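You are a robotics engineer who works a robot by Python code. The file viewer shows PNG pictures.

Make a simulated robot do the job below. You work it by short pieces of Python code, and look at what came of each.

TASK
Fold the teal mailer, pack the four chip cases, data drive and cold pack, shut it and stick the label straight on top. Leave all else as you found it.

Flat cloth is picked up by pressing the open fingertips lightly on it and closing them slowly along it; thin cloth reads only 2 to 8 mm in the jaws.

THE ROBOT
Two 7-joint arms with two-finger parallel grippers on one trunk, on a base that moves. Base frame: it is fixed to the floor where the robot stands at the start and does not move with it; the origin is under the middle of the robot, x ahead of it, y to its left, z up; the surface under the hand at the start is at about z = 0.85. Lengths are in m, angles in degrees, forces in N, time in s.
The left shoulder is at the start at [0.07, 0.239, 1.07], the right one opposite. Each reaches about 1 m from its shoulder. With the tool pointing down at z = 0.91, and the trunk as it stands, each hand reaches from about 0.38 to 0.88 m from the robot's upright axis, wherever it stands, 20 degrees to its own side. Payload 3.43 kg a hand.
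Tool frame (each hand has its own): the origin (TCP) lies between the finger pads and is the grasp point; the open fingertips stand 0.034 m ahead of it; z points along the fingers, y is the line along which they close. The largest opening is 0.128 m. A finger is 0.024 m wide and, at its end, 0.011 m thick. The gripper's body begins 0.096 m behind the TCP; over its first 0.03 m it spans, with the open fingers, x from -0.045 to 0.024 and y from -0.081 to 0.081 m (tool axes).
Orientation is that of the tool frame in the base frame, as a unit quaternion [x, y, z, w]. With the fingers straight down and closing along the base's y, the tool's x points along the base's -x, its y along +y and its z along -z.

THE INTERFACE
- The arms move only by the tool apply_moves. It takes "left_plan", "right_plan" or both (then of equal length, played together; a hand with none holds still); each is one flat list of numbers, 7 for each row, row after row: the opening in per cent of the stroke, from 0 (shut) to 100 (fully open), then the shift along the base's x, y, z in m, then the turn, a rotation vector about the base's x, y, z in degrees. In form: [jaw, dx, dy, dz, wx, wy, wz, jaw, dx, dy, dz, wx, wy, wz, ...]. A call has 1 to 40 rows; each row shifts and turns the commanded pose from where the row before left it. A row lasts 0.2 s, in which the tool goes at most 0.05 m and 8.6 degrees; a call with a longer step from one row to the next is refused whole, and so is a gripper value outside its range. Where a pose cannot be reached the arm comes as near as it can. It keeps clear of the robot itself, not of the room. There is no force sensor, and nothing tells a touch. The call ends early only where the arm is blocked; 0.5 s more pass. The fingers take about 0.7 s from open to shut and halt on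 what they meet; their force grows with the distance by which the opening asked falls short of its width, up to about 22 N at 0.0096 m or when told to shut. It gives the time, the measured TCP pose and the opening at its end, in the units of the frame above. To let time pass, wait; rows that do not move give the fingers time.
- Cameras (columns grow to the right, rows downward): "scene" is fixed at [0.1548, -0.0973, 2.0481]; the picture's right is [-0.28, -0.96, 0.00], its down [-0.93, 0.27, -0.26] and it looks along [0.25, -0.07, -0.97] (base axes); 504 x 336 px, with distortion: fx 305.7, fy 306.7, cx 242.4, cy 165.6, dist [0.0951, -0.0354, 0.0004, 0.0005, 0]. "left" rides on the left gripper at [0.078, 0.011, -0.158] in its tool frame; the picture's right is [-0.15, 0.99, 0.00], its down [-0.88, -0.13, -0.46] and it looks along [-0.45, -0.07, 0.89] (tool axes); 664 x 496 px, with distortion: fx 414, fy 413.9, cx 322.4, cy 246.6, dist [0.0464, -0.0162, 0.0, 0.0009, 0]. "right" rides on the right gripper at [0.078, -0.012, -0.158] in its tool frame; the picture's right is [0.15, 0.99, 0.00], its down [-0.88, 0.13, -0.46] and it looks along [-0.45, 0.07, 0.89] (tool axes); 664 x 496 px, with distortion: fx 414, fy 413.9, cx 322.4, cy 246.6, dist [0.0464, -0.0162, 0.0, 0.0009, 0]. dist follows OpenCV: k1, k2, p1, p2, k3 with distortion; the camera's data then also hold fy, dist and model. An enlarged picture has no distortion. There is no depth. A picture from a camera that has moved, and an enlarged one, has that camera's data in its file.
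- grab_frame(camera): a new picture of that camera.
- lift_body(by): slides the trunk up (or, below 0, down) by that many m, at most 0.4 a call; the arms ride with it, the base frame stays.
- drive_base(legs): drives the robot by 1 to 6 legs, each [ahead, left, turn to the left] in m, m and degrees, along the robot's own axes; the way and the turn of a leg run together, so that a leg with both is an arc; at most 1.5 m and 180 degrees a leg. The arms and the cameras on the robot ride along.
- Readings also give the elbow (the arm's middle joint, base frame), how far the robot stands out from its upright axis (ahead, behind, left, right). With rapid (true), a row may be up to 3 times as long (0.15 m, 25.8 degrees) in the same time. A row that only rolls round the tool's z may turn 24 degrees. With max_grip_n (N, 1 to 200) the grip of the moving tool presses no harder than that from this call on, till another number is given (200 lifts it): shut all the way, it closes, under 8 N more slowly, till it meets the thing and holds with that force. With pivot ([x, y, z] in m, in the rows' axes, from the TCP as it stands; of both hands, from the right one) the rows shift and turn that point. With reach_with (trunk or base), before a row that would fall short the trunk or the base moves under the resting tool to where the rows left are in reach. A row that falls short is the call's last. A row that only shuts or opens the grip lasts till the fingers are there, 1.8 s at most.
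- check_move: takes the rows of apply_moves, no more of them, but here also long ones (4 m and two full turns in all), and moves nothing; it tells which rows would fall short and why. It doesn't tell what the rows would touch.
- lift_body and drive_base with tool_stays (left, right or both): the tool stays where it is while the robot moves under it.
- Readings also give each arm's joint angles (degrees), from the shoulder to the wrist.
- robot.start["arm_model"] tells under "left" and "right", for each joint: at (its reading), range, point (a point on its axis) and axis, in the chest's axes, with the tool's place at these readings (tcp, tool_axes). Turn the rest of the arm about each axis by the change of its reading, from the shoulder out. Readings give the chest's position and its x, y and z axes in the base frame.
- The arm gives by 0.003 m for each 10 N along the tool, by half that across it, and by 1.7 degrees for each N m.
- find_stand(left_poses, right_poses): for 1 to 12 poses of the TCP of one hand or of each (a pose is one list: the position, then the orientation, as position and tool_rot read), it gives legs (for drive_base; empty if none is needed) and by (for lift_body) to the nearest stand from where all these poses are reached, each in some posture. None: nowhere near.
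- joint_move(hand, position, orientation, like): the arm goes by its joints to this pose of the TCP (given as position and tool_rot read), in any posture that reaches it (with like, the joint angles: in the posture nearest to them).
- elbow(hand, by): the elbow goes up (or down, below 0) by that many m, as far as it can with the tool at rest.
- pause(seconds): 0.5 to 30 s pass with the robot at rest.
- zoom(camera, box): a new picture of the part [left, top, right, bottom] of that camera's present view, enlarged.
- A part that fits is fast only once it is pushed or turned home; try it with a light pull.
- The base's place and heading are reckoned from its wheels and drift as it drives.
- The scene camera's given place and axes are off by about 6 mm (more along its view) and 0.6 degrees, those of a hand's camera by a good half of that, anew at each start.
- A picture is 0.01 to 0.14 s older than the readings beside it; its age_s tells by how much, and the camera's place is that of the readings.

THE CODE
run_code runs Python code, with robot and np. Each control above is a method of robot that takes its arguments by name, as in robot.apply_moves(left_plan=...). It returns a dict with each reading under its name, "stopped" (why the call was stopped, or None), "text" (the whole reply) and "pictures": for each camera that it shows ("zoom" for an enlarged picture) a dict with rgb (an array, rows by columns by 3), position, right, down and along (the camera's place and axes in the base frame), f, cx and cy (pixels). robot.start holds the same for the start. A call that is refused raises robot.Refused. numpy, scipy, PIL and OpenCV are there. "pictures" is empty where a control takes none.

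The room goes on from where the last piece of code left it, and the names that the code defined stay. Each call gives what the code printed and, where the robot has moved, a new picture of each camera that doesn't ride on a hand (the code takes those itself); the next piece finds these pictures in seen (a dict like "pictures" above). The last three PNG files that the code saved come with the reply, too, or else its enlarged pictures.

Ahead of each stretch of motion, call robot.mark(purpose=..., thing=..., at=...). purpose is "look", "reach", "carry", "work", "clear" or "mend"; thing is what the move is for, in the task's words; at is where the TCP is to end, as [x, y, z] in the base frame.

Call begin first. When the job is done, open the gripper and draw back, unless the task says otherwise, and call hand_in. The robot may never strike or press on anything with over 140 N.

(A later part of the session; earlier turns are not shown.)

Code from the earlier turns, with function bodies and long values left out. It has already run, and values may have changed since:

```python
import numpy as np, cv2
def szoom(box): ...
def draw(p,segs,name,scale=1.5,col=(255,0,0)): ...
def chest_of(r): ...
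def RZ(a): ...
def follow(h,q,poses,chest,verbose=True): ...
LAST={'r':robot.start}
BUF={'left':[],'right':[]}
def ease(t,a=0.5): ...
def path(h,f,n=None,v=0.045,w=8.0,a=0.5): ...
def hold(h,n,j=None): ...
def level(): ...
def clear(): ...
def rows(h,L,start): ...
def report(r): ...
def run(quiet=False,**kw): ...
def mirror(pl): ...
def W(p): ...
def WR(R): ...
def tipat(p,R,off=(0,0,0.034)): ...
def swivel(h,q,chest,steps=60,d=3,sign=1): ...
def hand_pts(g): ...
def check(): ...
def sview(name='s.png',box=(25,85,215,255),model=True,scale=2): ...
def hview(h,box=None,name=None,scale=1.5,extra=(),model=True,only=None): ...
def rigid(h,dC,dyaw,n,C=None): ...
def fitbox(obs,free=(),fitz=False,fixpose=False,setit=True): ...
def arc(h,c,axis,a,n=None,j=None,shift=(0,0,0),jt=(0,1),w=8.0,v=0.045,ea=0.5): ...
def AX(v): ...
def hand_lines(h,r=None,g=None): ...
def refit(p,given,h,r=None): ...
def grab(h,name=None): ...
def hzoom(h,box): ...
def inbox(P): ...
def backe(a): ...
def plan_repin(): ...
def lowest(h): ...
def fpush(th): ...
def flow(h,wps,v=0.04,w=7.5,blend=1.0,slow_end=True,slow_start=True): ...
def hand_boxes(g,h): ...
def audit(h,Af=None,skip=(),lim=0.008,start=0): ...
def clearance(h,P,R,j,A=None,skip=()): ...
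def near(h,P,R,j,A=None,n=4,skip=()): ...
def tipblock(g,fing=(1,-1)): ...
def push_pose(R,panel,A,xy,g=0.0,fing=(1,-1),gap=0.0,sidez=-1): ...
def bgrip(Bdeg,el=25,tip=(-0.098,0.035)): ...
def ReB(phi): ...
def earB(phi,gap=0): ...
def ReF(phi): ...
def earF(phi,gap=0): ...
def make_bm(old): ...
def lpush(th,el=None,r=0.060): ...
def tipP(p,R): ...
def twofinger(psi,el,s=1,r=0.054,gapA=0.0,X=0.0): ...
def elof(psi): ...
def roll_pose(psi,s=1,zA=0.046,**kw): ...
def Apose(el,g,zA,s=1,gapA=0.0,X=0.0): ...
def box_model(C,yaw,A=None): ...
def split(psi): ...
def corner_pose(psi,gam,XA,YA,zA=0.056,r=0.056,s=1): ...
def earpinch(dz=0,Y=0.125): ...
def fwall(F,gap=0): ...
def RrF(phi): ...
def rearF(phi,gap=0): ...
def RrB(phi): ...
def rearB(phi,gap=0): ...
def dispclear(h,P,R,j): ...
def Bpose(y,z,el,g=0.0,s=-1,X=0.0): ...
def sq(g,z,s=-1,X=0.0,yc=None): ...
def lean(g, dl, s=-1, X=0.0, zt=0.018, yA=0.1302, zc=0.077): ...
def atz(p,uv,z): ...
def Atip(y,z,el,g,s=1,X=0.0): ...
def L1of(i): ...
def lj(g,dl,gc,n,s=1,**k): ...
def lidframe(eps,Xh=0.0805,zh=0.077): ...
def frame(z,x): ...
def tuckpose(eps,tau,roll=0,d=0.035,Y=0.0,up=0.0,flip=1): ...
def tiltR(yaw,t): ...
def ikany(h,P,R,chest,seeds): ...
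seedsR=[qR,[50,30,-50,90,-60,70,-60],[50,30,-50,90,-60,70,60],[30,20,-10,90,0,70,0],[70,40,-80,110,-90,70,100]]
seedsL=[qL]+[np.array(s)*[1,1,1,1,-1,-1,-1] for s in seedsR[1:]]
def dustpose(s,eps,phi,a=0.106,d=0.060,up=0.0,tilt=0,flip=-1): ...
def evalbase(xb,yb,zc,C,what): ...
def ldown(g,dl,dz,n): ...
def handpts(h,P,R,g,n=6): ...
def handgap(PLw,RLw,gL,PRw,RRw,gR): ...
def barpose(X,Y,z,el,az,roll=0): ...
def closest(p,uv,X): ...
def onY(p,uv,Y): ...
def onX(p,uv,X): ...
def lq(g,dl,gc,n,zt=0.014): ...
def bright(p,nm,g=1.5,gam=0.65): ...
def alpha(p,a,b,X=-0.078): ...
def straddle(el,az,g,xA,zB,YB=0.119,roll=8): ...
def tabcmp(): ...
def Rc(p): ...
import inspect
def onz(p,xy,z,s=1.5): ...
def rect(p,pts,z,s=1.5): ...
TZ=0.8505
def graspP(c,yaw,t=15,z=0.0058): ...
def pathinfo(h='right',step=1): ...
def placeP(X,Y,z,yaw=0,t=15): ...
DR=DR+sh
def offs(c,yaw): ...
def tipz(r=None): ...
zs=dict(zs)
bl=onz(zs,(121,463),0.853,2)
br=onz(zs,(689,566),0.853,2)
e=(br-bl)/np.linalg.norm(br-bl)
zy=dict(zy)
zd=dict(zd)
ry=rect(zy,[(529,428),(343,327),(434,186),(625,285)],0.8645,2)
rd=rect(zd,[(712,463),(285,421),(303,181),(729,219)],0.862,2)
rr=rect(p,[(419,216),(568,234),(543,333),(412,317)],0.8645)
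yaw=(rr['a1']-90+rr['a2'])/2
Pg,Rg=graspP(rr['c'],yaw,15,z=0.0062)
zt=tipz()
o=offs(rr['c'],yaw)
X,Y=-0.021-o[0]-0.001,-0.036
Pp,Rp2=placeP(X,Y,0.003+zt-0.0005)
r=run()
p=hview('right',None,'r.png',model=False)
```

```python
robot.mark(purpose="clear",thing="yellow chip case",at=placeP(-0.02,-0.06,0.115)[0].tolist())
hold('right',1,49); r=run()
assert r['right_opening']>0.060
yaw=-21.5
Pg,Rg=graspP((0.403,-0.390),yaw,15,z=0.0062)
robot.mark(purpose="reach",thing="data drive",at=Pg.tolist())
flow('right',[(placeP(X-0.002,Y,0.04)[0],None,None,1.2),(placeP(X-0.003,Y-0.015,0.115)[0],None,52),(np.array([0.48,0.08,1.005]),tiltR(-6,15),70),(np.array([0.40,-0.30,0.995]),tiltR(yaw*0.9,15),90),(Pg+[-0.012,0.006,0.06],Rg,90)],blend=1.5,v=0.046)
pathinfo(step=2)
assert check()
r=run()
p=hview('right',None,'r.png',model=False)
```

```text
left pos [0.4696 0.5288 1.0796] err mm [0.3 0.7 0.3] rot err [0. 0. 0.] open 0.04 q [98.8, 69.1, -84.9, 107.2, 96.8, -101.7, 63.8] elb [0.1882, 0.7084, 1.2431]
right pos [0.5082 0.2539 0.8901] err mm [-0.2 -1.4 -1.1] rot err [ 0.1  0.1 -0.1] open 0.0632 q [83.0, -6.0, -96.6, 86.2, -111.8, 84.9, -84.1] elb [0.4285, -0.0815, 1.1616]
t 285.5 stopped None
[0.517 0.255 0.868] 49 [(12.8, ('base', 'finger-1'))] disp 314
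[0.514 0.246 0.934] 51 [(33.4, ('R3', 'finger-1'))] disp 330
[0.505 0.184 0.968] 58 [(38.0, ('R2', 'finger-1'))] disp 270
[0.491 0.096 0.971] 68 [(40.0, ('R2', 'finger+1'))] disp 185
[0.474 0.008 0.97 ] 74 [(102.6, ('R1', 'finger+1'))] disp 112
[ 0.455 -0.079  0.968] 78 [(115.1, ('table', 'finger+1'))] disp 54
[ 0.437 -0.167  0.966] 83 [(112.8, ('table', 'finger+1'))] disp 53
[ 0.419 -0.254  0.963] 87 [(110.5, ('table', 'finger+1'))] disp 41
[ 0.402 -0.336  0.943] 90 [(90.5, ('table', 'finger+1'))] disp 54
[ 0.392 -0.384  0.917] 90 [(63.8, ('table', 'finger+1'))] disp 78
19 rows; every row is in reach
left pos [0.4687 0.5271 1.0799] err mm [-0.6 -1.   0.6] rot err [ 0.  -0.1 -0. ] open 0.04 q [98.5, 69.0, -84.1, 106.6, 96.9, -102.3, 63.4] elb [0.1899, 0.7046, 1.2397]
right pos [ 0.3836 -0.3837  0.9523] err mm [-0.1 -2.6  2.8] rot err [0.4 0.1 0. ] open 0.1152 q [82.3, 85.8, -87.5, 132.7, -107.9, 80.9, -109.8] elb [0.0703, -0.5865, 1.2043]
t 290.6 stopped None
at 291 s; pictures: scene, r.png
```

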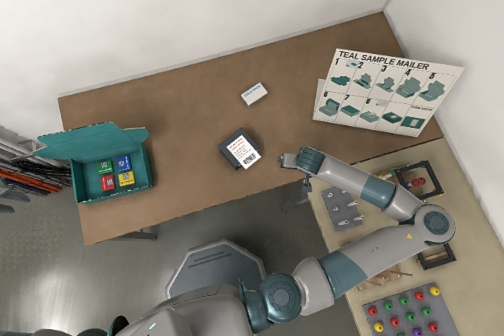

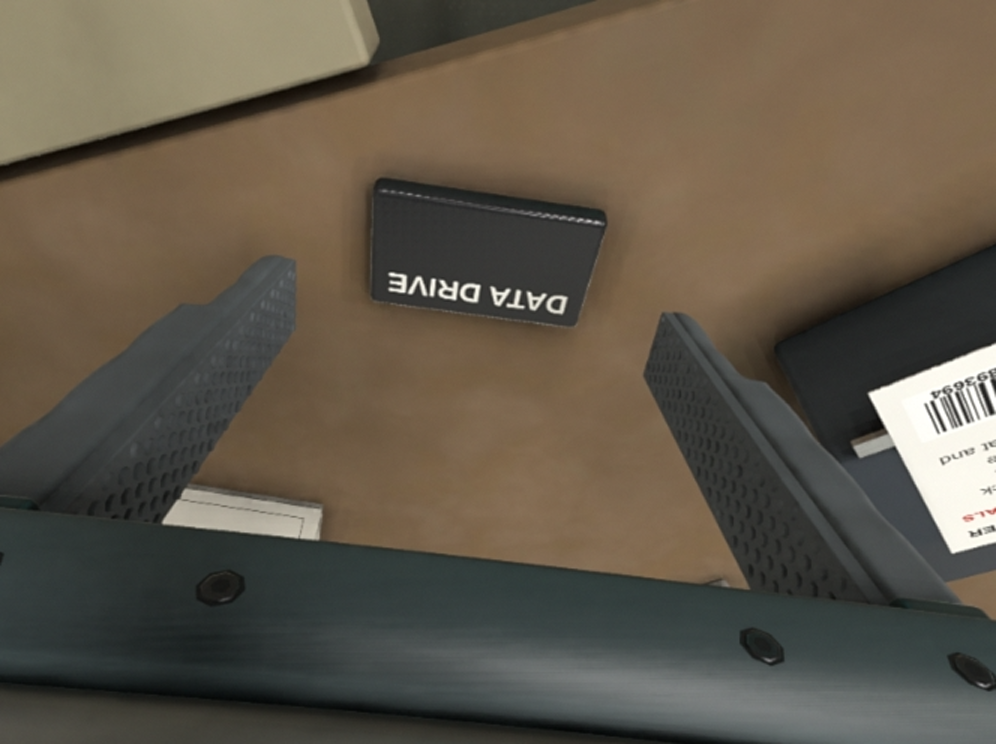

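```python
pd_=hzoom('right',(235,100,420,240)); draw(pd_,[],'d.png',1.5)
plab=hzoom('right',(484,200,664,400)); draw(plab,[],'l.png',1.5)
plab_full=p
```

```text
at 291 s; pictures: d.png, l.png
```

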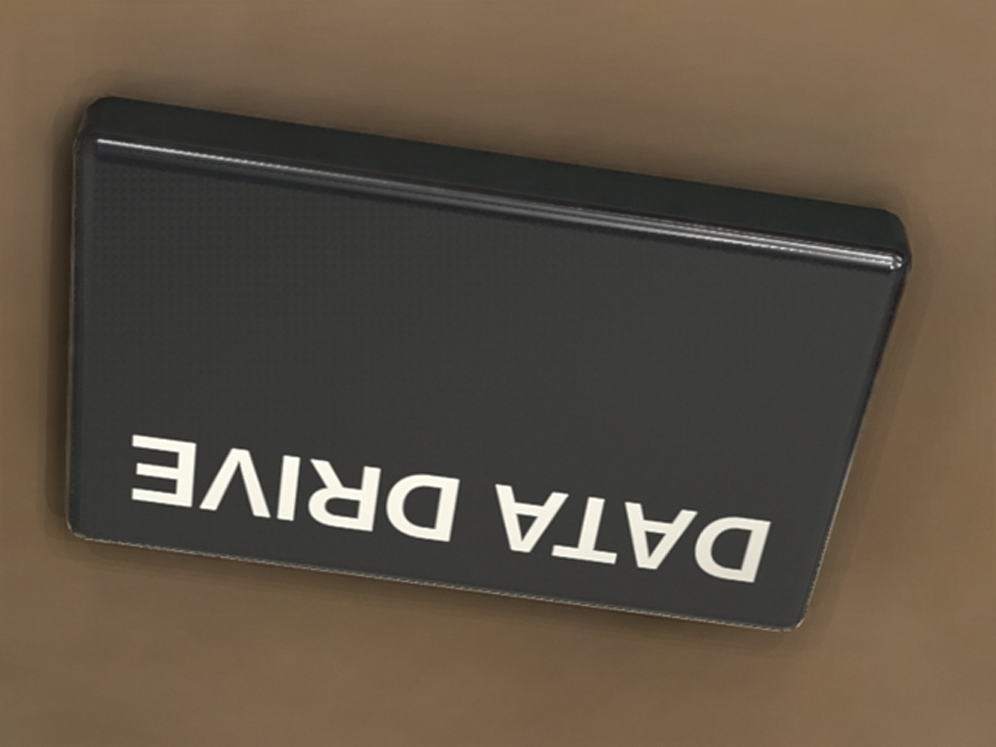

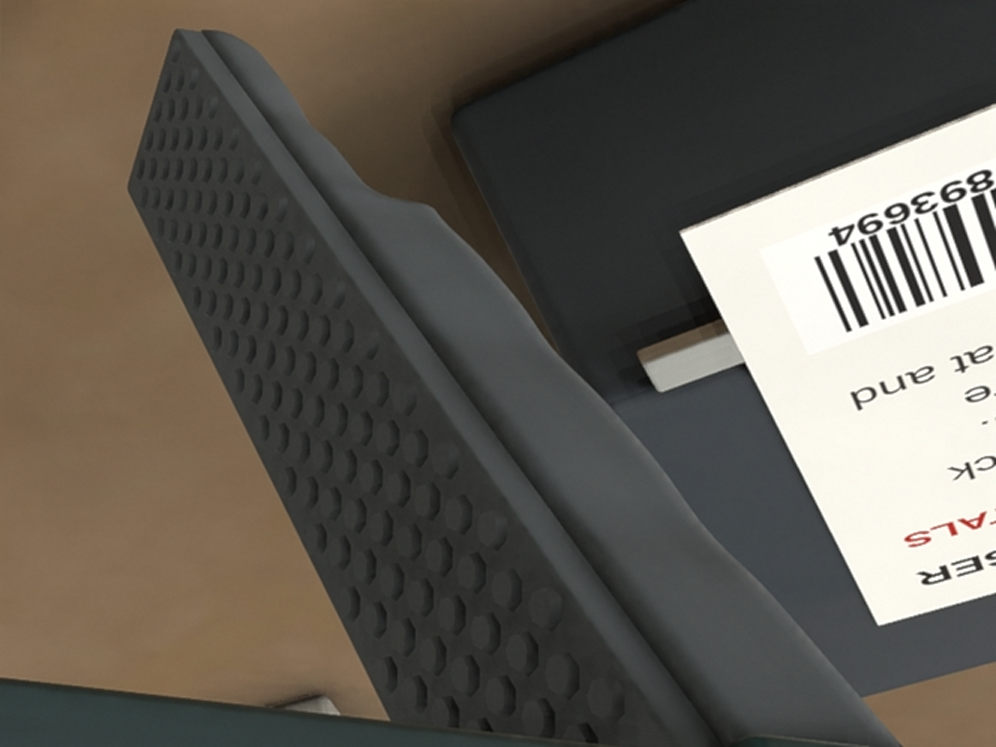

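```python
print([np.round(onz(pd_,x,0.8505),4) for x in [(90,92),(904,211)]])
for z in(0.858,0.860,0.862,0.864):
    print(z,[np.round(onz(pd_,x,z),4) for x in [(76,130),(916,258)]],rect(pd_,[(76,130),(916,258),(800,634),(67,537)],z))
for z in (0.918,0.922,0.926): print(z,[np.round(onz(plab,x,z),4) for x in [(680,231),(877,625),(996,105),(639,355),(659,391),(604,408)]])
print('disp base corner',onz(plab,(452,110),0.8505))
```

```text
[array([ 0.366 , -0.4233,  0.8505]), array([ 0.3989, -0.3388,  0.8505])]
0.858 [array([ 0.3667, -0.4239,  0.858 ]), array([ 0.4008, -0.3385,  0.858 ])] {'c': array([ 0.4085, -0.3909,  0.858 ]), 'l1': np.float64(0.0918), 'l2': np.float64(0.0532), 'a1': np.float64(68.5), 'a2': np.float64(-21.3)}
0.86 [array([ 0.3659, -0.4233,  0.86  ]), array([ 0.3997, -0.3386,  0.86  ])] {'c': array([ 0.4073, -0.3905,  0.86  ]), 'l1': np.float64(0.091), 'l2': np.float64(0.0527), 'a1': np.float64(68.5), 'a2': np.float64(-21.3)}
0.862 [array([ 0.3651, -0.4226,  0.862 ]), array([ 0.3985, -0.3388,  0.862 ])] {'c': array([ 0.4061, -0.3902,  0.862 ]), 'l1': np.float64(0.0901), 'l2': np.float64(0.0522), 'a1': np.float64(68.5), 'a2': np.float64(-21.3)}
0.864 [array([ 0.3643, -0.422 ,  0.864 ]), array([ 0.3974, -0.3389,  0.864 ])] {'c': array([ 0.4049, -0.3898,  0.864 ]), 'l1': np.float64(0.0893), 'l2': np.float64(0.0517), 'a1': np.float64(68.5), 'a2': np.float64(-21.3)}
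0.918 [array([ 0.4515, -0.2622,  0.918 ]), array([ 0.5612, -0.2129,  0.918 ]), array([ 0.4358, -0.2267,  0.918 ]), array([ 0.4774, -0.264 ,  0.918 ]), array([ 0.4867, -0.2599,  0.918 ]), array([ 0.4893, -0.2674,  0.918 ])]
0.922 [array([ 0.4471, -0.2644,  0.922 ]), array([ 0.5541, -0.2164,  0.922 ]), array([ 0.4318, -0.2298,  0.922 ]), array([ 0.4724, -0.2662,  0.922 ]), array([ 0.4814, -0.2621,  0.922 ]), array([ 0.484 , -0.2695,  0.922 ])]
0.926 [array([ 0.4427, -0.2666,  0.926 ]), array([ 0.547 , -0.2198,  0.926 ]), array([ 0.4278, -0.2329,  0.926 ]), array([ 0.4674, -0.2683,  0.926 ]), array([ 0.4762, -0.2644,  0.926 ]), array([ 0.4787, -0.2716,  0.926 ])]
disp base corner [ 0.484  -0.27    0.8505]
at 291 s; pictures: none, as the robot has not moved
```

```python
yaw=-21.4; cD=np.array([0.4063,-0.3903])
Pg,Rg=graspP(cD,yaw,10,z=0.0040)
flow('right',[(Pg+[-0.003,0.001,0.025],Rg,88),(Pg,Rg,85,1.5)]); assert check(); r=run()
print(tipz()); assert tipz()<0.0062
hold('right',1,64); r=run()
assert 0.086<r['right_opening']<0.094
zt=tipz(); o=offs(cD,yaw); print('tip above table',zt,o); assert 0.002<zt<0.007
X,Y=-0.021-o[0]-0.001,0.0
Pp,Rp2=placeP(X,Y,0.017+zt,t=10)
robot.mark(purpose="carry",thing="data drive",at=Pp.tolist())
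flow('right',[(Pg+[-0.004,0.002,0.05],None,None,1.5),(np.array([0.40,-0.33,1.0]),tiltR(yaw*0.9,10)),(np.array([0.495,0.12,1.005]),tiltR(-4,10)),(placeP(X,Y-0.03,0.115,t=10)[0],Rp2),(placeP(X,Y,0.07,t=10)[0],Rp2),(placeP(X,Y,0.038,t=10)[0],Rp2),(Pp,Rp2,None,1.5)],blend=1.5,v=0.044)
pathinfo(step=2)
assert min(dispclear('right',*b) for b in BUF['right'])>0.02
assert check()
r=run()
p=hview('right',None,'r.png',model=False); print(tipz())
```

```text
4 rows; every row is in reach
left pos [0.4687 0.5272 1.0799] err mm [-0.6 -0.9  0.6] rot err [ 0.  -0.1 -0. ] open 0.04 q [98.5, 69.0, -84.1, 106.7, 96.9, -102.3, 63.4] elb [0.1899, 0.7046, 1.2397]
right pos [ 0.4014 -0.3891  0.8887] err mm [-0.3 -0.6  0.7] rot err [-0.1 -0.  -0.1] open 0.1087 q [76.2, 81.7, -90.5, 124.8, -109.3, 75.5, -112.4] elb [0.1, -0.5816, 1.19]
t 292.2 stopped None
0.004722202969456024
left pos [0.4688 0.5271 1.0799] err mm [-0.5 -1.   0.6] rot err [0. 0. 0.] open 0.04 q [98.5, 69.0, -84.1, 106.7, 96.9, -102.3, 63.4] elb [0.1899, 0.7046, 1.2397]
right pos [ 0.4014 -0.3888  0.8886] err mm [-0.3 -0.3  0.6] rot err [ 0.   0.1 -0.1] open 0.0913 q [76.2, 81.6, -90.5, 124.8, -109.3, 75.5, -112.4] elb [0.1, -0.5816, 1.19]
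t 292.8 stopped None
tip above table 0.004608444625683772 [-0.0007  0.0004 -0.0046]
[ 0.406 -0.39   0.866] 64 [(13.9, ('table', 'finger+1'))] disp 82
[ 0.404 -0.369  0.926] 64 [(73.8, ('table', 'finger+1'))] disp 73
[ 0.412 -0.304  0.967] 64 [(114.7, ('table', 'finger+1'))] disp 60
[ 0.429 -0.221  0.968] 64 [(115.9, ('table', 'finger+1'))] disp 44
[ 0.446 -0.138  0.969] 64 [(116.8, ('table', 'finger+1'))] disp 46
[ 0.464 -0.056  0.97 ] 64 [(117.7, ('table', 'finger+1'))] disp 69
[0.481 0.027 0.97 ] 64 [(91.7, ('R1', 'finger+1'))] disp 129
[0.498 0.109 0.971] 64 [(38.7, ('R2', 'finger+1'))] disp 197
[0.51  0.193 0.968] 64 [(37.5, ('R2', 'finger-1'))] disp 275
[0.518 0.268 0.951] 64 [(51.2, ('R3', 'finger-1'))] disp 347
[0.519 0.291 0.888] 64 [(34.0, ('base', 'finger+1'))] disp 352
[0.519 0.291 0.872] 64 [(18.4, ('base', 'finger+1'))] disp 348
23 rows; every row is in reach
left pos [0.4699 0.5281 1.0787] err mm [ 0.6  0.  -0.6] rot err [0. 0. 0.] open 0.04 q [101.0, 68.8, -85.6, 106.7, 97.9, -102.7, 63.7] elb [0.1899, 0.7061, 1.24]
right pos [0.5127 0.2926 0.9071] err mm [-0.2  1.4  1.5] rot err [0. 0. 0.] open 0.0913 q [86.0, -11.5, -94.6, 75.7, -103.1, 85.1, -90.3] elb [0.418, -0.0423, 1.1709]
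t 297.8 stopped None
0.023114899022736113
at 298 s; pictures: scene, r.png
```

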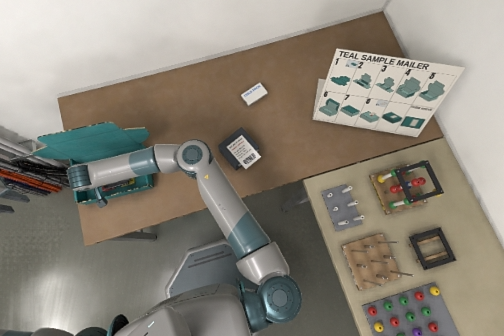

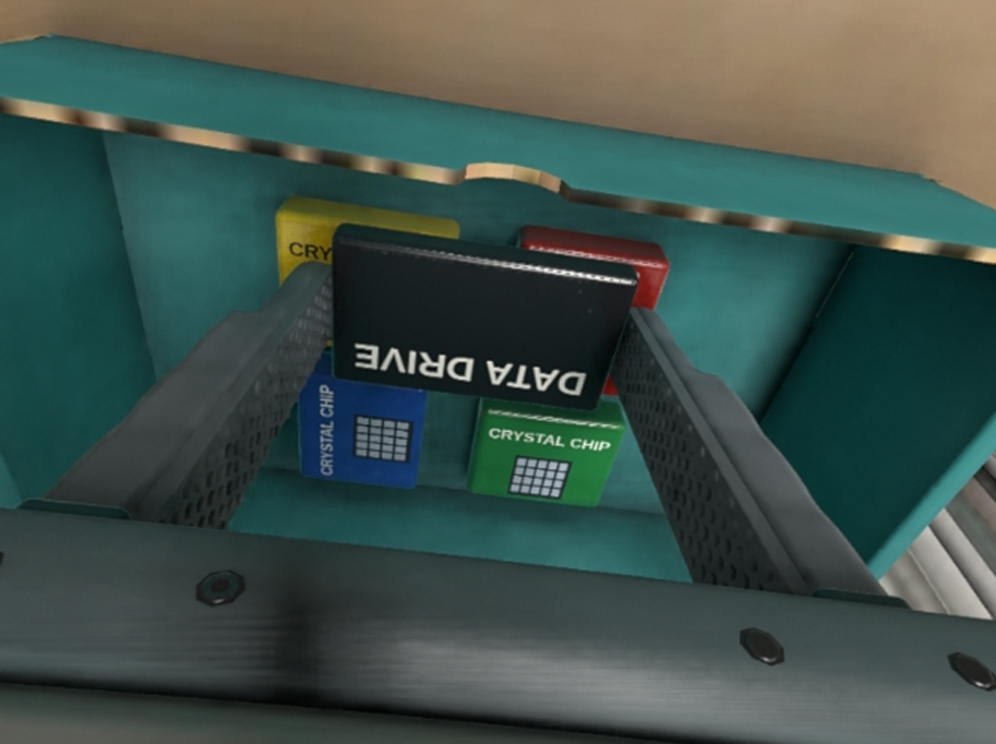

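```python
robot.mark(purpose="clear",thing="data drive",at=placeP(-0.02,-0.02,0.115,t=10)[0].tolist())
BUF['right'].append((Pp+[0,0,-0.001],Rp2,79)); r=run()
assert r['right_opening']>0.098
yaw=20.0; cC=np.array([0.732,-0.3265])
def plan_cold(t,final=True):
    Pg,Rg=graspP(cC,yaw,t,z=0.0028+0.012*np.sin(np.radians(t)))
    w=[(placeP(X-0.002,Y,0.05,t=10)[0],None,None,1.2),(placeP(X,Y-0.02,0.115,t=10)[0],None,80),(np.array([0.535,0.08,1.005]),tiltR(4,15),88),(np.array([0.645,-0.24,1.0]),tiltR(yaw*0.9,t),96),(Pg+[-0.022,0.0,0.06],Rg,96)]
    if final: w+=[(Pg,Rg,94,2)]
    flow('right',w,blend=1.5,v=0.046); return Pg,Rg
for t in(20,25,30):
    plan_cold(t); print(t); check(); clear()
```

```text
left pos [0.47   0.5281 1.0786] err mm [ 0.7  0.  -0.7] rot err [0. 0. 0.] open 0.04 q [101.0, 68.8, -85.6, 106.7, 97.9, -102.7, 63.7] elb [0.1899, 0.7061, 1.24]
right pos [0.5126 0.2915 0.9052] err mm [-0.3  0.3  0.6] rot err [0. 0. 0.] open 0.1013 q [85.9, -11.3, -94.7, 75.9, -103.1, 85.0, -90.3] elb [0.4198, -0.0481, 1.1682]
t 299.2 stopped None
20
21 rows; right hand would fall short: row 19, 20 (row 19: joint 7 at its end (1 is at the shoulder); short by 0.029 m and 0.0 degrees; another posture of the arm reaches the last pose; with reach_with the robot looks for a place from which the rows are in reach)
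25
21 rows; right hand would fall short: row 20 (row 20: joint 7 at its end (1 is at the shoulder); short by 0.028 m and 1.0 degrees; another posture of the arm reaches the last pose; with reach_with the robot looks for a place from which the rows are in reach)
30
21 rows; right hand would fall short: row 20 (row 20: joint 7 at its end (1 is at the shoulder); short by 0.012 m and 0.0 degrees; another posture of the arm reaches the last pose; with reach_with the robot looks for a place from which the rows are in reach)
at 299 s; pictures: scene
```

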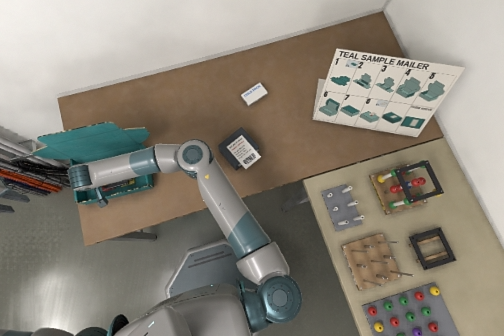

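```python
for yaw,t in((16,25),(14,25),(14,20),(12,20),(10,20),(10,15)):
    plan_cold(t); print(yaw,t); check(); clear()
```

```text
16 25
21 rows; every row is in reach
14 25
21 rows; every row is in reach
14 20
21 rows; every row is in reach
12 20
21 rows; every row is in reach
10 20
21 rows; every row is in reach
10 15
21 rows; every row is in reach
at 299 s; pictures: scene
```

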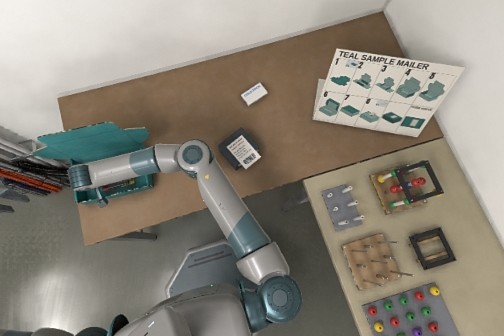

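```python
yaw=14.0
Pg,Rg=plan_cold(20,final=False)
robot.mark(purpose="reach",thing="cold pack",at=Pg.tolist())
pathinfo(step=2)
assert min(dispclear('right',*b) for b in BUF['right'])>0.02
assert check()
r=run()
p=hview('right',None,'r.png',model=False); print(tipz())
```

```text
[0.518 0.291 0.879] 79 [(25.7, ('base', 'finger+1'))] disp 350
[0.518 0.277 0.941] 80 [(47.4, ('R3', 'finger-1'))] disp 344
[0.527 0.208 0.968] 83 [(35.7, ('R2', 'finger-1'))] disp 277
[0.538 0.121 0.971] 86 [(38.3, ('R2', 'finger+1'))] disp 189
[0.56  0.036 0.972] 89 [(50.9, ('dR', 'finger+1'))] disp 106
[ 0.589 -0.047  0.97 ] 91 [(83.2, ('dR', 'finger+1'))] disp 57
[ 0.618 -0.129  0.969] 93 [(115.7, ('table', 'finger-1'))] disp 53
[ 0.647 -0.212  0.968] 95 [(114.2, ('table', 'finger-1'))] disp 69
[ 0.685 -0.284  0.941] 96 [(87.5, ('table', 'finger+1'))] disp 63
[ 0.711 -0.326  0.917] 96 [(63.5, ('table', 'finger+1'))] disp 76
19 rows; every row is in reach
left pos [0.4697 0.5273 1.0805] err mm [ 0.4 -0.8  1.2] rot err [0. 0. 0.] open 0.04 q [100.3, 69.2, -86.2, 106.9, 97.3, -101.6, 63.4] elb [0.1914, 0.7068, 1.244]
right pos [ 0.6992 -0.3301  0.9493] err mm [-0.5 -1.  -0.1] rot err [ 0.2  0.2 -0.2] open 0.1224 q [85.8, 51.1, -88.5, 78.2, -96.8, 68.1, -165.8] elb [0.3013, -0.4738, 1.1902]
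t 304.2 stopped None
0.06682399972804842
at 304 s; pictures: scene, r.png
```

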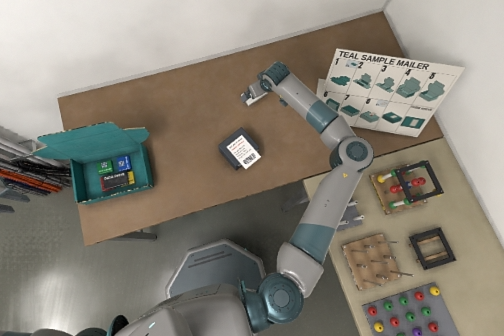

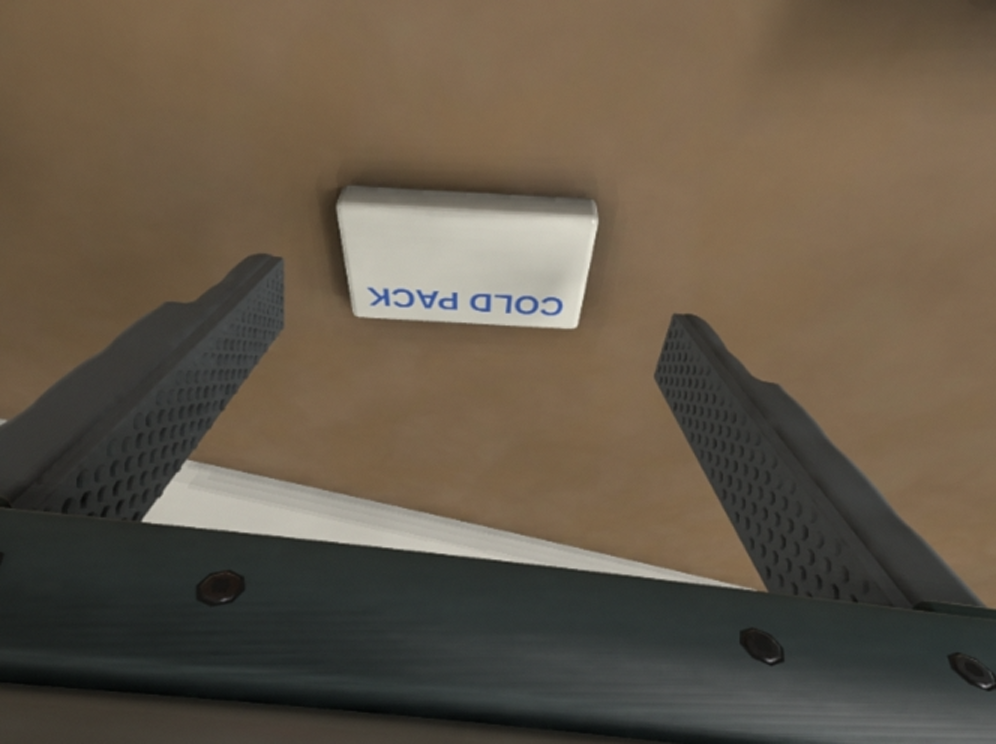

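```python
print([np.round(onz(p,x,0.8505),4) for x in [(343,184),(594,198)]])
for z in(0.864,0.866,0.868): print([np.round(onz(p,x,z),4) for x in [(334,203),(600,216)]],rect(p,[(334,203),(600,216),(577,329),(353,317)],z))
rr=rect(p,[(334,203),(600,216),(577,329),(353,317)],0.866); cC=rr['c'][:2]
assert np.linalg.norm(cC-[0.732,-0.3265])<0.008
Pg,Rg=graspP(cC+RZ(yaw).apply([0.001,0,0])[:2],yaw,20,z=0.0065)
flow('right',[(Pg+[-0.004,0.0,0.025],Rg,96),(Pg,Rg,94,1.5)]); assert check(); r=run()
print(tipz()); assert tipz()<0.0085
hold('right',1,70); r=run()
p=hview('right',None,'r.png',model=False); print(tipz())
```

```text
[array([ 0.7233, -0.3819,  0.8505]), array([ 0.6904, -0.2903,  0.8505])]
[array([ 0.7236, -0.3825,  0.864 ]), array([ 0.6893, -0.2895,  0.864 ])] {'c': array([ 0.7333, -0.3263,  0.864 ]), 'l1': np.float64(0.0989), 'l2': np.float64(0.057), 'a1': np.float64(110.1), 'a2': np.float64(19.8)}
[array([ 0.7222, -0.3824,  0.866 ]), array([ 0.6883, -0.2903,  0.866 ])] {'c': array([ 0.7318, -0.3268,  0.866 ]), 'l1': np.float64(0.0979), 'l2': np.float64(0.0565), 'a1': np.float64(110.1), 'a2': np.float64(19.8)}
[array([ 0.7208, -0.3822,  0.868 ]), array([ 0.6872, -0.2911,  0.868 ])] {'c': array([ 0.7303, -0.3272,  0.868 ]), 'l1': np.float64(0.097), 'l2': np.float64(0.0559), 'a1': np.float64(110.1), 'a2': np.float64(19.8)}
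4 rows; every row is in reach
left pos [0.4697 0.5273 1.0804] err mm [ 0.4 -0.8  1.1] rot err [0. 0. 0.] open 0.04 q [100.3, 69.2, -86.2, 106.9, 97.3, -101.6, 63.4] elb [0.1914, 0.7068, 1.244]
right pos [ 0.7209 -0.3291  0.8906] err mm [-1.6  0.   1.7] rot err [0.2 0.1 0. ] open 0.1204 q [80.6, 47.1, -88.8, 70.2, -97.6, 62.5, -169.5] elb [0.3182, -0.4532, 1.1612]
t 306.2 stopped None
0.008145644492440929
left pos [0.4697 0.5273 1.0804] err mm [ 0.4 -0.8  1.1] rot err [0. 0. 0.] open 0.04 q [100.3, 69.2, -86.2, 106.9, 97.3, -101.6, 63.4] elb [0.1914, 0.7068, 1.244]
right pos [ 0.7204 -0.3303  0.8892] err mm [-2.1 -1.2  0.3] rot err [0.2 0.1 0. ] open 0.1019 q [80.6, 47.1, -88.8, 70.2, -97.6, 62.6, -169.6] elb [0.3167, -0.4503, 1.1604]
t 306.8 stopped None
0.006749647562364736
at 307 s; pictures: scene, r.png
```

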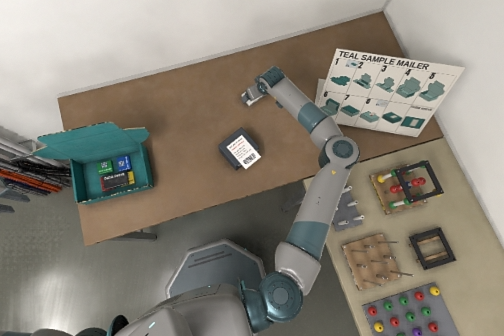

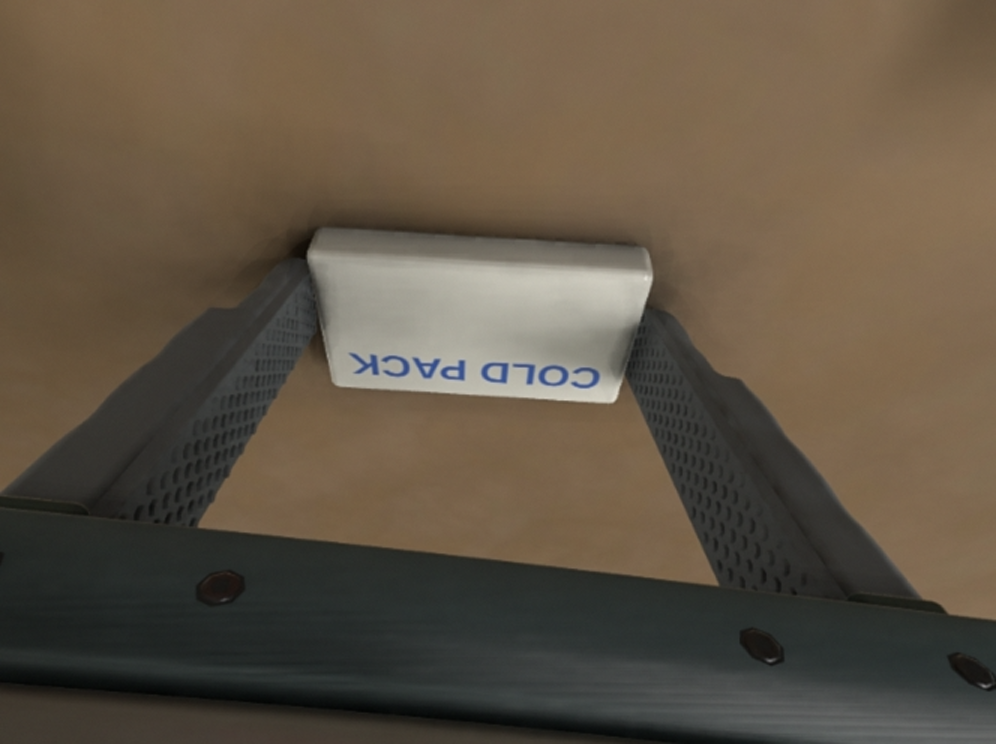

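```python
rr=rect(p,[(305,252),(655,271),(616,405),(333,387)],0.8655); o=offs(rr['c'],yaw); print(rr,o)
dyaw=(rr['a1']-90+rr['a2'])/2-yaw; zt=tipz(); print(dyaw,zt)
assert abs(dyaw)<8 and 0.004<zt<0.009
X,Y=0.043-o[0]-0.001,0.001
Pp,Rp2=placeP(X,Y,0.017+zt,yaw=-dyaw,t=20)
Pa=placeP(X-0.012,Y,0.085,yaw=-dyaw,t=20)[0]
robot.mark(purpose="carry",thing="cold pack",at=Pp.tolist())
flow('right',[(Pg+[-0.008,0.002,0.05],None,None,2),(np.array([0.65,-0.25,1.005]),tiltR(yaw*0.7,20)),(np.array([0.54,0.06,1.01]),tiltR(-2,20)),(placeP(X-0.02,Y-0.04,0.12,t=20)[0],Rp2),(Pa,Rp2)],blend=1.5,v=0.042)
pathinfo(step=2)
assert min(dispclear('right',*b) for b in BUF['right'])>0.02
assert check()
r=run()
p=hview('right',None,'r.png',model=False); print(tipz())
```

```text
{'c': array([ 0.7307, -0.3275,  0.8655]), 'l1': np.float64(0.0976), 'l2': np.float64(0.0573), 'a1': np.float64(109.8), 'a2': np.float64(20.0)} [-0.001   0.0001 -0.0067]
5.899999999999999 0.006749647562364736
[ 0.732 -0.326  0.865] 70 [(11.5, ('table', 'finger+1'))] disp 78
[ 0.72  -0.317  0.91 ] 70 [(56.1, ('table', 'finger+1'))] disp 87
[ 0.68  -0.27   0.954] 70 [(100.3, ('table', 'finger+1'))] disp 67
[ 0.646 -0.205  0.974] 70 [(119.8, ('table', 'finger+1'))] disp 64
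[ 0.62  -0.131  0.975] 70 [(121.1, ('table', 'finger+1'))] disp 58
[ 0.593 -0.056  0.976] 70 [(99.0, ('dR', 'body'))] disp 61
[0.566 0.019 0.977] 70 [(49.5, ('dR', 'finger+1'))] disp 105
[0.554 0.096 0.977] 70 [(43.4, ('R2', 'finger+1'))] disp 177
[0.558 0.175 0.973] 70 [(43.1, ('lid', 'finger+1'))] disp 253
[0.563 0.252 0.964] 70 [(37.8, ('lid', 'finger+1'))] disp 327
[0.571 0.291 0.936] 70 [(31.5, ('lid', 'finger+1'))] disp 362
21 rows; every row is in reach
left pos [0.4698 0.5276 1.0803] err mm [ 0.5 -0.5  1. ] rot err [0. 0. 0.] open 0.04 q [101.1, 68.8, -85.9, 106.7, 97.8, -102.5, 63.8] elb [0.1904, 0.7074, 1.2419]
right pos [0.5577 0.2939 0.9682] err mm [-1.8  1.6  0.8] rot err [0.3 0.  0.2] open 0.1019 q [91.0, -12.9, -93.0, 73.6, -108.3, 88.0, -85.5] elb [0.4173, -0.0343, 1.2092]
t 311.6 stopped None
0.08573951788144629
at 312 s; pictures: scene, r.png
```

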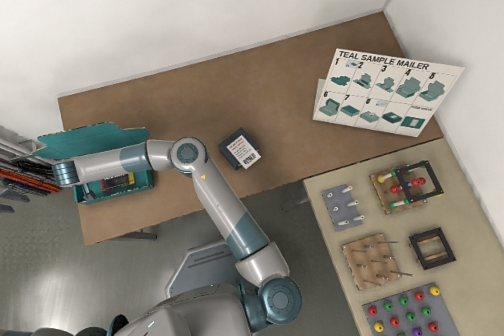

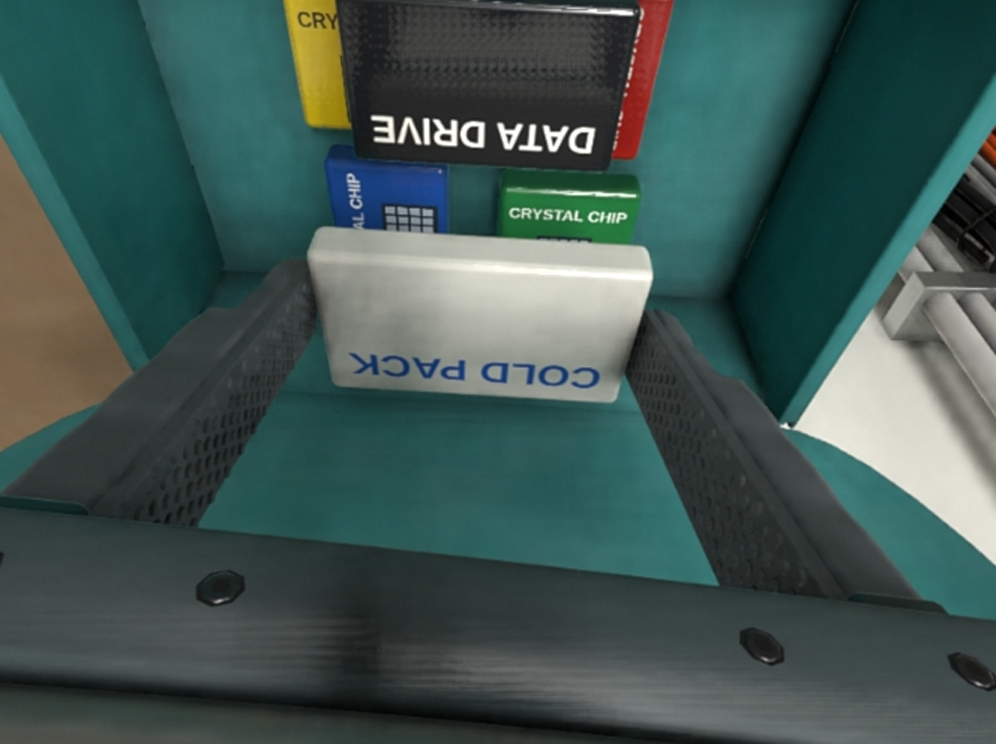

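```python
print('drive back edge',[np.round(inbox(onz(p,x,TZ+0.028)),4) for x in [(356,158),(608,170)]],'back crease',[np.round(inbox(onz(p,x,TZ+0.003)),4) for x in [(222,270),(730,299)]])
flow('right',[(placeP(X,Y,0.045,yaw=-dyaw,t=20)[0],Rp2),(Pp+[0,0,-0.0005],Rp2,None,1.5)]); assert check(); r=run(); print(tipz())
assert tipz()<0.0265
robot.mark(purpose="clear",thing="cold pack",at=placeP(0.0,0.0,0.12,t=20)[0].tolist())
hold('right',1,88); r=run()
p=hview('right',None,'r.png',model=False)
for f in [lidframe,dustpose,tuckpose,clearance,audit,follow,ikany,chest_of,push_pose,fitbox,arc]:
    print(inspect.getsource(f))
```

```text
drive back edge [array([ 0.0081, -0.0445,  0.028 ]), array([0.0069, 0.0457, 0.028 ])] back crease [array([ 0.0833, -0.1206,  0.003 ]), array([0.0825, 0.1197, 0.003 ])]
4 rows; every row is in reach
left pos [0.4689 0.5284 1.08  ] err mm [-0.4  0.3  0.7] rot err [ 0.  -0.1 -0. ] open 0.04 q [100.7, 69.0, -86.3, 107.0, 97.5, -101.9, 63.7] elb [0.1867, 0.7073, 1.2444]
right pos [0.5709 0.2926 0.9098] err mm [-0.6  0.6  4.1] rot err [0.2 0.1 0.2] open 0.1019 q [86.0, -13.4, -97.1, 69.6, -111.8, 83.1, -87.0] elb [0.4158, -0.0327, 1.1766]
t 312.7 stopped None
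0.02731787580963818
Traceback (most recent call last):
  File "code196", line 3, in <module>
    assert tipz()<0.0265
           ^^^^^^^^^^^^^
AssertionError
at 313 s; pictures: scene
```

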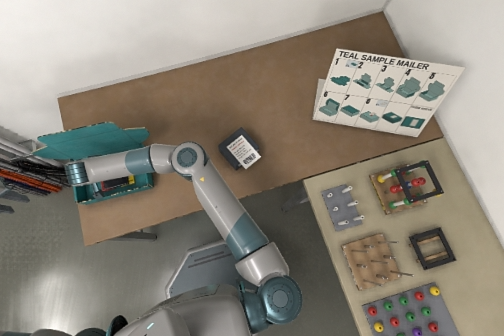

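```python
robot.mark(purpose="clear",thing="cold pack",at=placeP(0.0,0.0,0.12,t=20)[0].tolist())
BUF['right'].append((Pp+[0,0,0.003],Rp2,88)); r=run()
p=hview('right',None,'r.png',model=False)
```

```text
left pos [0.47   0.5283 1.0804] err mm [0.7 0.2 1.1] rot err [0. 0. 0.] open 0.04 q [100.8, 69.0, -86.3, 106.9, 97.5, -101.9, 63.7] elb [0.1867, 0.7073, 1.2444]
right pos [0.5706 0.2912 0.909 ] err mm [-0.9 -0.8 -0.2] rot err [0.1 0.1 0.2] open 0.113 q [86.1, -13.3, -97.1, 69.9, -111.7, 83.2, -86.9] elb [0.4171, -0.0321, 1.1756]
t 314.3 stopped None
at 314 s; pictures: scene, r.png
```

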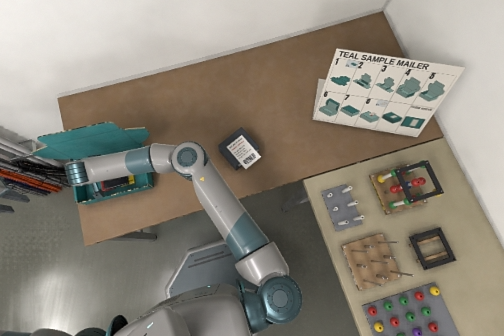

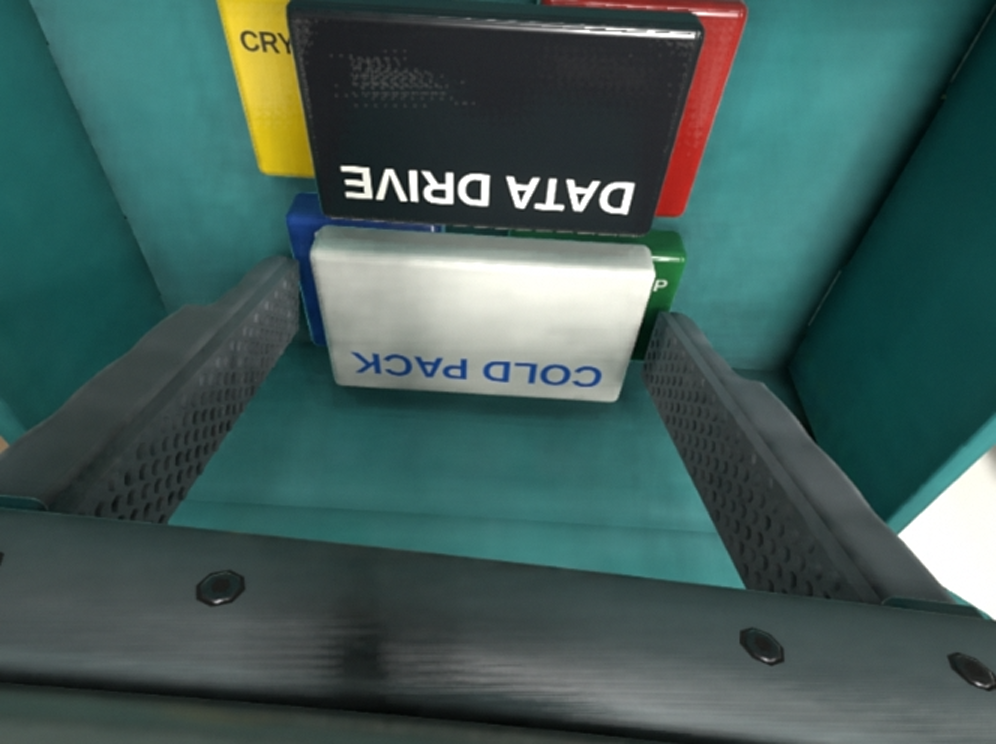

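```python
r=LAST['r']; qR=np.array(r['right_joint angles']); qL=np.array(r['left_joint angles'])
print(chest_of(r))
def seqs(tilt=10,PH=97):
    SR=[('up',)+placeP(0.0,-0.02,0.13,t=20),('hi',W([0.0,-0.07,0.33]),WR(tiltR(-50,25))),('tpre',)+tuckpose(90,0,40,Y=-0.05,flip=-1,up=0.06),('t0',)+tuckpose(90,0,40,Y=-0.05,flip=-1),('t55',)+tuckpose(90,55,40,Y=-0.05,flip=-1),('t108',)+tuckpose(90,108,40,Y=-0.05,flip=-1),('t55',)+tuckpose(90,55,40,Y=-0.05,flip=-1),('tout',)+tuckpose(90,55,40,Y=-0.05,flip=-1,up=0.06)]
    def D(s): return [('dpre',)+dustpose(s,90,0,up=0.05,tilt=tilt),('d0',)+dustpose(s,90,0,tilt=tilt),('d50',)+dustpose(s,90,50,tilt=tilt),('d97',)+dustpose(s,90,PH,tilt=tilt),('e65',)+dustpose(s,65,PH,tilt=tilt),('e38',)+dustpose(s,38,PH,tilt=tilt),('out',)+dustpose(s,38,PH,up=0.05,tilt=tilt)]
    return SR+D(-1),D(1)
SR,SL=seqs()
for xb,yb,zc in[(-0.062,0.08,1.21),(-0.062,0.08,1.33),(-0.10,0.15,1.33),(-0.10,0.28,1.33),(-0.12,0.2,1.35)]:
    c2=(np.array([xb+0.0035,yb,zc]),np.eye(3)); print((xb,yb,zc))
    for h,q0,S in(('right',qR,SR),('left',qL,SL)):
        o=follow(h,q0,S,c2,verbose=False); print('  ',h,' '.join('%s:%.0f'%(n,e) for n,e,q,el in o),'| q4max %.0f'%max(q[3] for n,e,q,el in o),'elb z min %.2f'%min(el[2] for n,e,q,el in o))
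```

```text
(array([-0.0579,  0.0817,  1.2081]), array([[ 1.    , -0.0001,  0.004 ],
       [ 0.0001,  1.    ,  0.0027],
       [-0.004 , -0.0027,  1.    ]]))
(-0.062, 0.08, 1.21)
   right up:0 hi:0 tpre:0 t0:0 t55:0 t108:20 t55:26 tout:0 dpre:0 d0:0 d50:0 d97:0 e65:0 e38:0 out:0 | q4max 125 elb z min 0.82
   left dpre:0 d0:0 d50:0 d97:124 e65:142 e38:122 out:66 | q4max 144 elb z min 1.21
(-0.062, 0.08, 1.33)
   right up:0 hi:0 tpre:0 t0:0 t55:0 t108:17 t55:19 tout:0 dpre:0 d0:0 d50:0 d97:0 e65:0 e38:0 out:0 | q4max 124 elb z min 0.92
   left dpre:0 d0:0 d50:3 d97:124 e65:135 e38:26 out:0 | q4max 141 elb z min 1.20
(-0.1, 0.15, 1.33)
   right up:0 hi:0 tpre:0 t0:0 t55:0 t108:0 t55:0 tout:0 dpre:0 d0:0 d50:0 d97:0 e65:0 e38:0 out:0 | q4max 122 elb z min 0.93
   left dpre:0 d0:0 d50:5 d97:142 e65:222 e38:33 out:1 | q4max 138 elb z min 1.17
(-0.1, 0.28, 1.33)
   right up:0 hi:0 tpre:0 t0:0 t55:0 t108:0 t55:0 tout:0 dpre:0 d0:0 d50:0 d97:0 e65:0 e38:2 out:2 | q4max 133 elb z min 0.96
   left dpre:0 d0:0 d50:21 d97:166 e65:198 e38:0 out:0 | q4max 135 elb z min 0.90
(-0.12, 0.2, 1.35)
   right up:0 hi:0 tpre:0 t0:0 t55:0 t108:0 t55:0 tout:0 dpre:0 d0:0 d50:0 d97:0 e65:0 e38:0 out:0 | q4max 122 elb z min 0.97
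   left dpre:0 d0:0 d50:5 d97:158 e65:204 e38:35 out:0 | q4max 133 elb z min 1.05
at 314 s; pictures: none, as the robot has not moved
```

```python
c2=(np.array([-0.10+0.0035,0.15,1.33]),np.eye(3))
o=follow('right',qR,SR,c2); o=follow('left',qL,SL,c2)
print(seedsL,seedsR)
print([ (np.round(j['range']),np.round(j['axis'],2)) for j in robot.start['arm_model']['left']['joints']] if 'joints' in robot.start['arm_model']['left'] else robot.start['arm_model']['left'])
```

```text
up         err 0.0 [  88.   -1. -103.   86. -111.   77.  -87.] elbow [ 0.4  -0.05  1.31]
hi         err 0.0 [ 110.   -6. -109.   77.  -84.   91.  -50.] elbow [ 0.37 -0.01  1.47]
tpre       err 0.0 [ 90.  21. -83.  73. -67.  65. -41.] elbow [ 0.38 -0.21  1.34]
t0         err 0.0 [ 86.  17. -83.  71. -71.  62. -41.] elbow [ 0.39 -0.18  1.31]
t55        err 0.0 [  57.   24.  -64.  112. -151.   56.  -28.] elbow [ 0.32 -0.24  1.12]
t108       err 0.0 [  16.    5.  -32.  100. -133.    8. -134.] elbow [ 0.11 -0.11  0.93]
t55        err 0.0 [  39.    9.  -38.  112. -151.   70.  -55.] elbow [ 0.26 -0.14  1.02]
tout       err 0.0 [  43.   19.  -42.  122. -148.   72.  -45.] elbow [ 0.27 -0.21  1.04]
dpre       err 0.0 [ 92.  18. -91.  71. -82.  82. -36.] elbow [ 0.39 -0.19  1.34]
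d0         err 0.0 [ 89.  17. -94.  70. -83.  78. -36.] elbow [ 0.39 -0.19  1.32]
d50        err 0.0 [ 91.  19. -97.  88. -94.  75.  32.] elbow [ 0.39 -0.2   1.33]
d97        err 0.0 [  94.    9. -100.   86.  -96.   80.   86.] elbow [ 0.4  -0.13  1.35]
e65        err 0.0 [  91.    9. -109.  110. -130.   84.  118.] elbow [ 0.4  -0.13  1.33]
e38        err 0.0 [  84.   -2. -131.  114. -159.  101.  144.] elbow [ 0.39 -0.05  1.27]
out        err 0.0 [  86.   -5. -130.  121. -155.  108.  149.] elbow [ 0.39 -0.03  1.28]
dpre       err 0.0 [ 94.  41. -95.  69. 103. -85. 115.] elbow [0.31 0.65 1.35]
d0         err 0.0 [ 88.  41. -92.  69.  99. -82. 116.] elbow [0.31 0.64 1.32]
d50        err 4.9 [ 117.   37. -142.   91.  117.  -48.  172.] elbow [0.3  0.63 1.47]
d97        err 142.2 [ 121.   27. -147.   86.  153.  -38.  172.] elbow [0.32 0.57 1.51]
e65        err 222.4 [ 106.   48. -147.  128.  164.   50.  138.] elbow [0.27 0.69 1.39]
e38        err 33.0 [  56.   55. -100.  130.  164.   77.  106.] elbow [0.19 0.72 1.17]
out        err 1.2 [  55.   57. -101.  138.  164.   83.  105.] elbow [0.18 0.73 1.18]
[array([ 83. ,  32.6, -92.9, 106.7,  82.2, -85.3,  76.7]), array([ 50,  30, -50,  90,  60, -70,  60]), array([ 50,  30, -50,  90,  60, -70, -60]), array([ 30,  20, -10,  90,   0, -70,   0]), array([  70,   40,  -80,  110,   90,  -70, -100])] [array([  85.5,   31.3,  -96.1,  104.8,  -96.3,   82.6, -107.7]), [50, 30, -50, 90, -60, 70, -60], [50, 30, -50, 90, -60, 70, 60], [30, 20, -10, 90, 0, 70, 0], [70, 40, -80, 110, -90, 70, 100]]
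{'at': [109.64, 67.5, -80.59, 100.55, 103.34, -115.31, 36.67], 'range': [[-66.0, 170.0], [-23.0, 147.0], [-147.0, 147.0], [2.0, 144.0], [-164.0, 164.0], [-115.0, 115.0], [-172.0, 172.0]], 'point': [[0.066, 0.1614, 0.0009], [0.066, 0.2375, 0.001], [0.1122, 0.3562, 0.018], [0.2463, 0.6209, 0.0725], [0.3405, 0.59, 0.1259], [0.5058, 0.4661, 0.2245], [0.5061, 0.4663, 0.1695]], 'axis': [[0.0, -1.0, -0.0018], [-0.3396, -0.0017, 0.9406], [-0.3599, -0.9237, -0.1316], [0.4771, -0.061, -0.8767], [-0.7223, 0.541, -0.4307], [-0.5972, -0.8021, -0.0061], [-0.0065, -0.0027, 1.0]], 'slides': [False, False, False, False, False, False, False], 'tcp': [0.5073, 0.4668, -0.0115], 'tool_axes': [[-1.0, 0.0, -0.0065], [0.0, 1.0, 0.0027], [0.0065, 0.0027, -1.0]]}
at 314 s; pictures: none, as the robot has not moved
```

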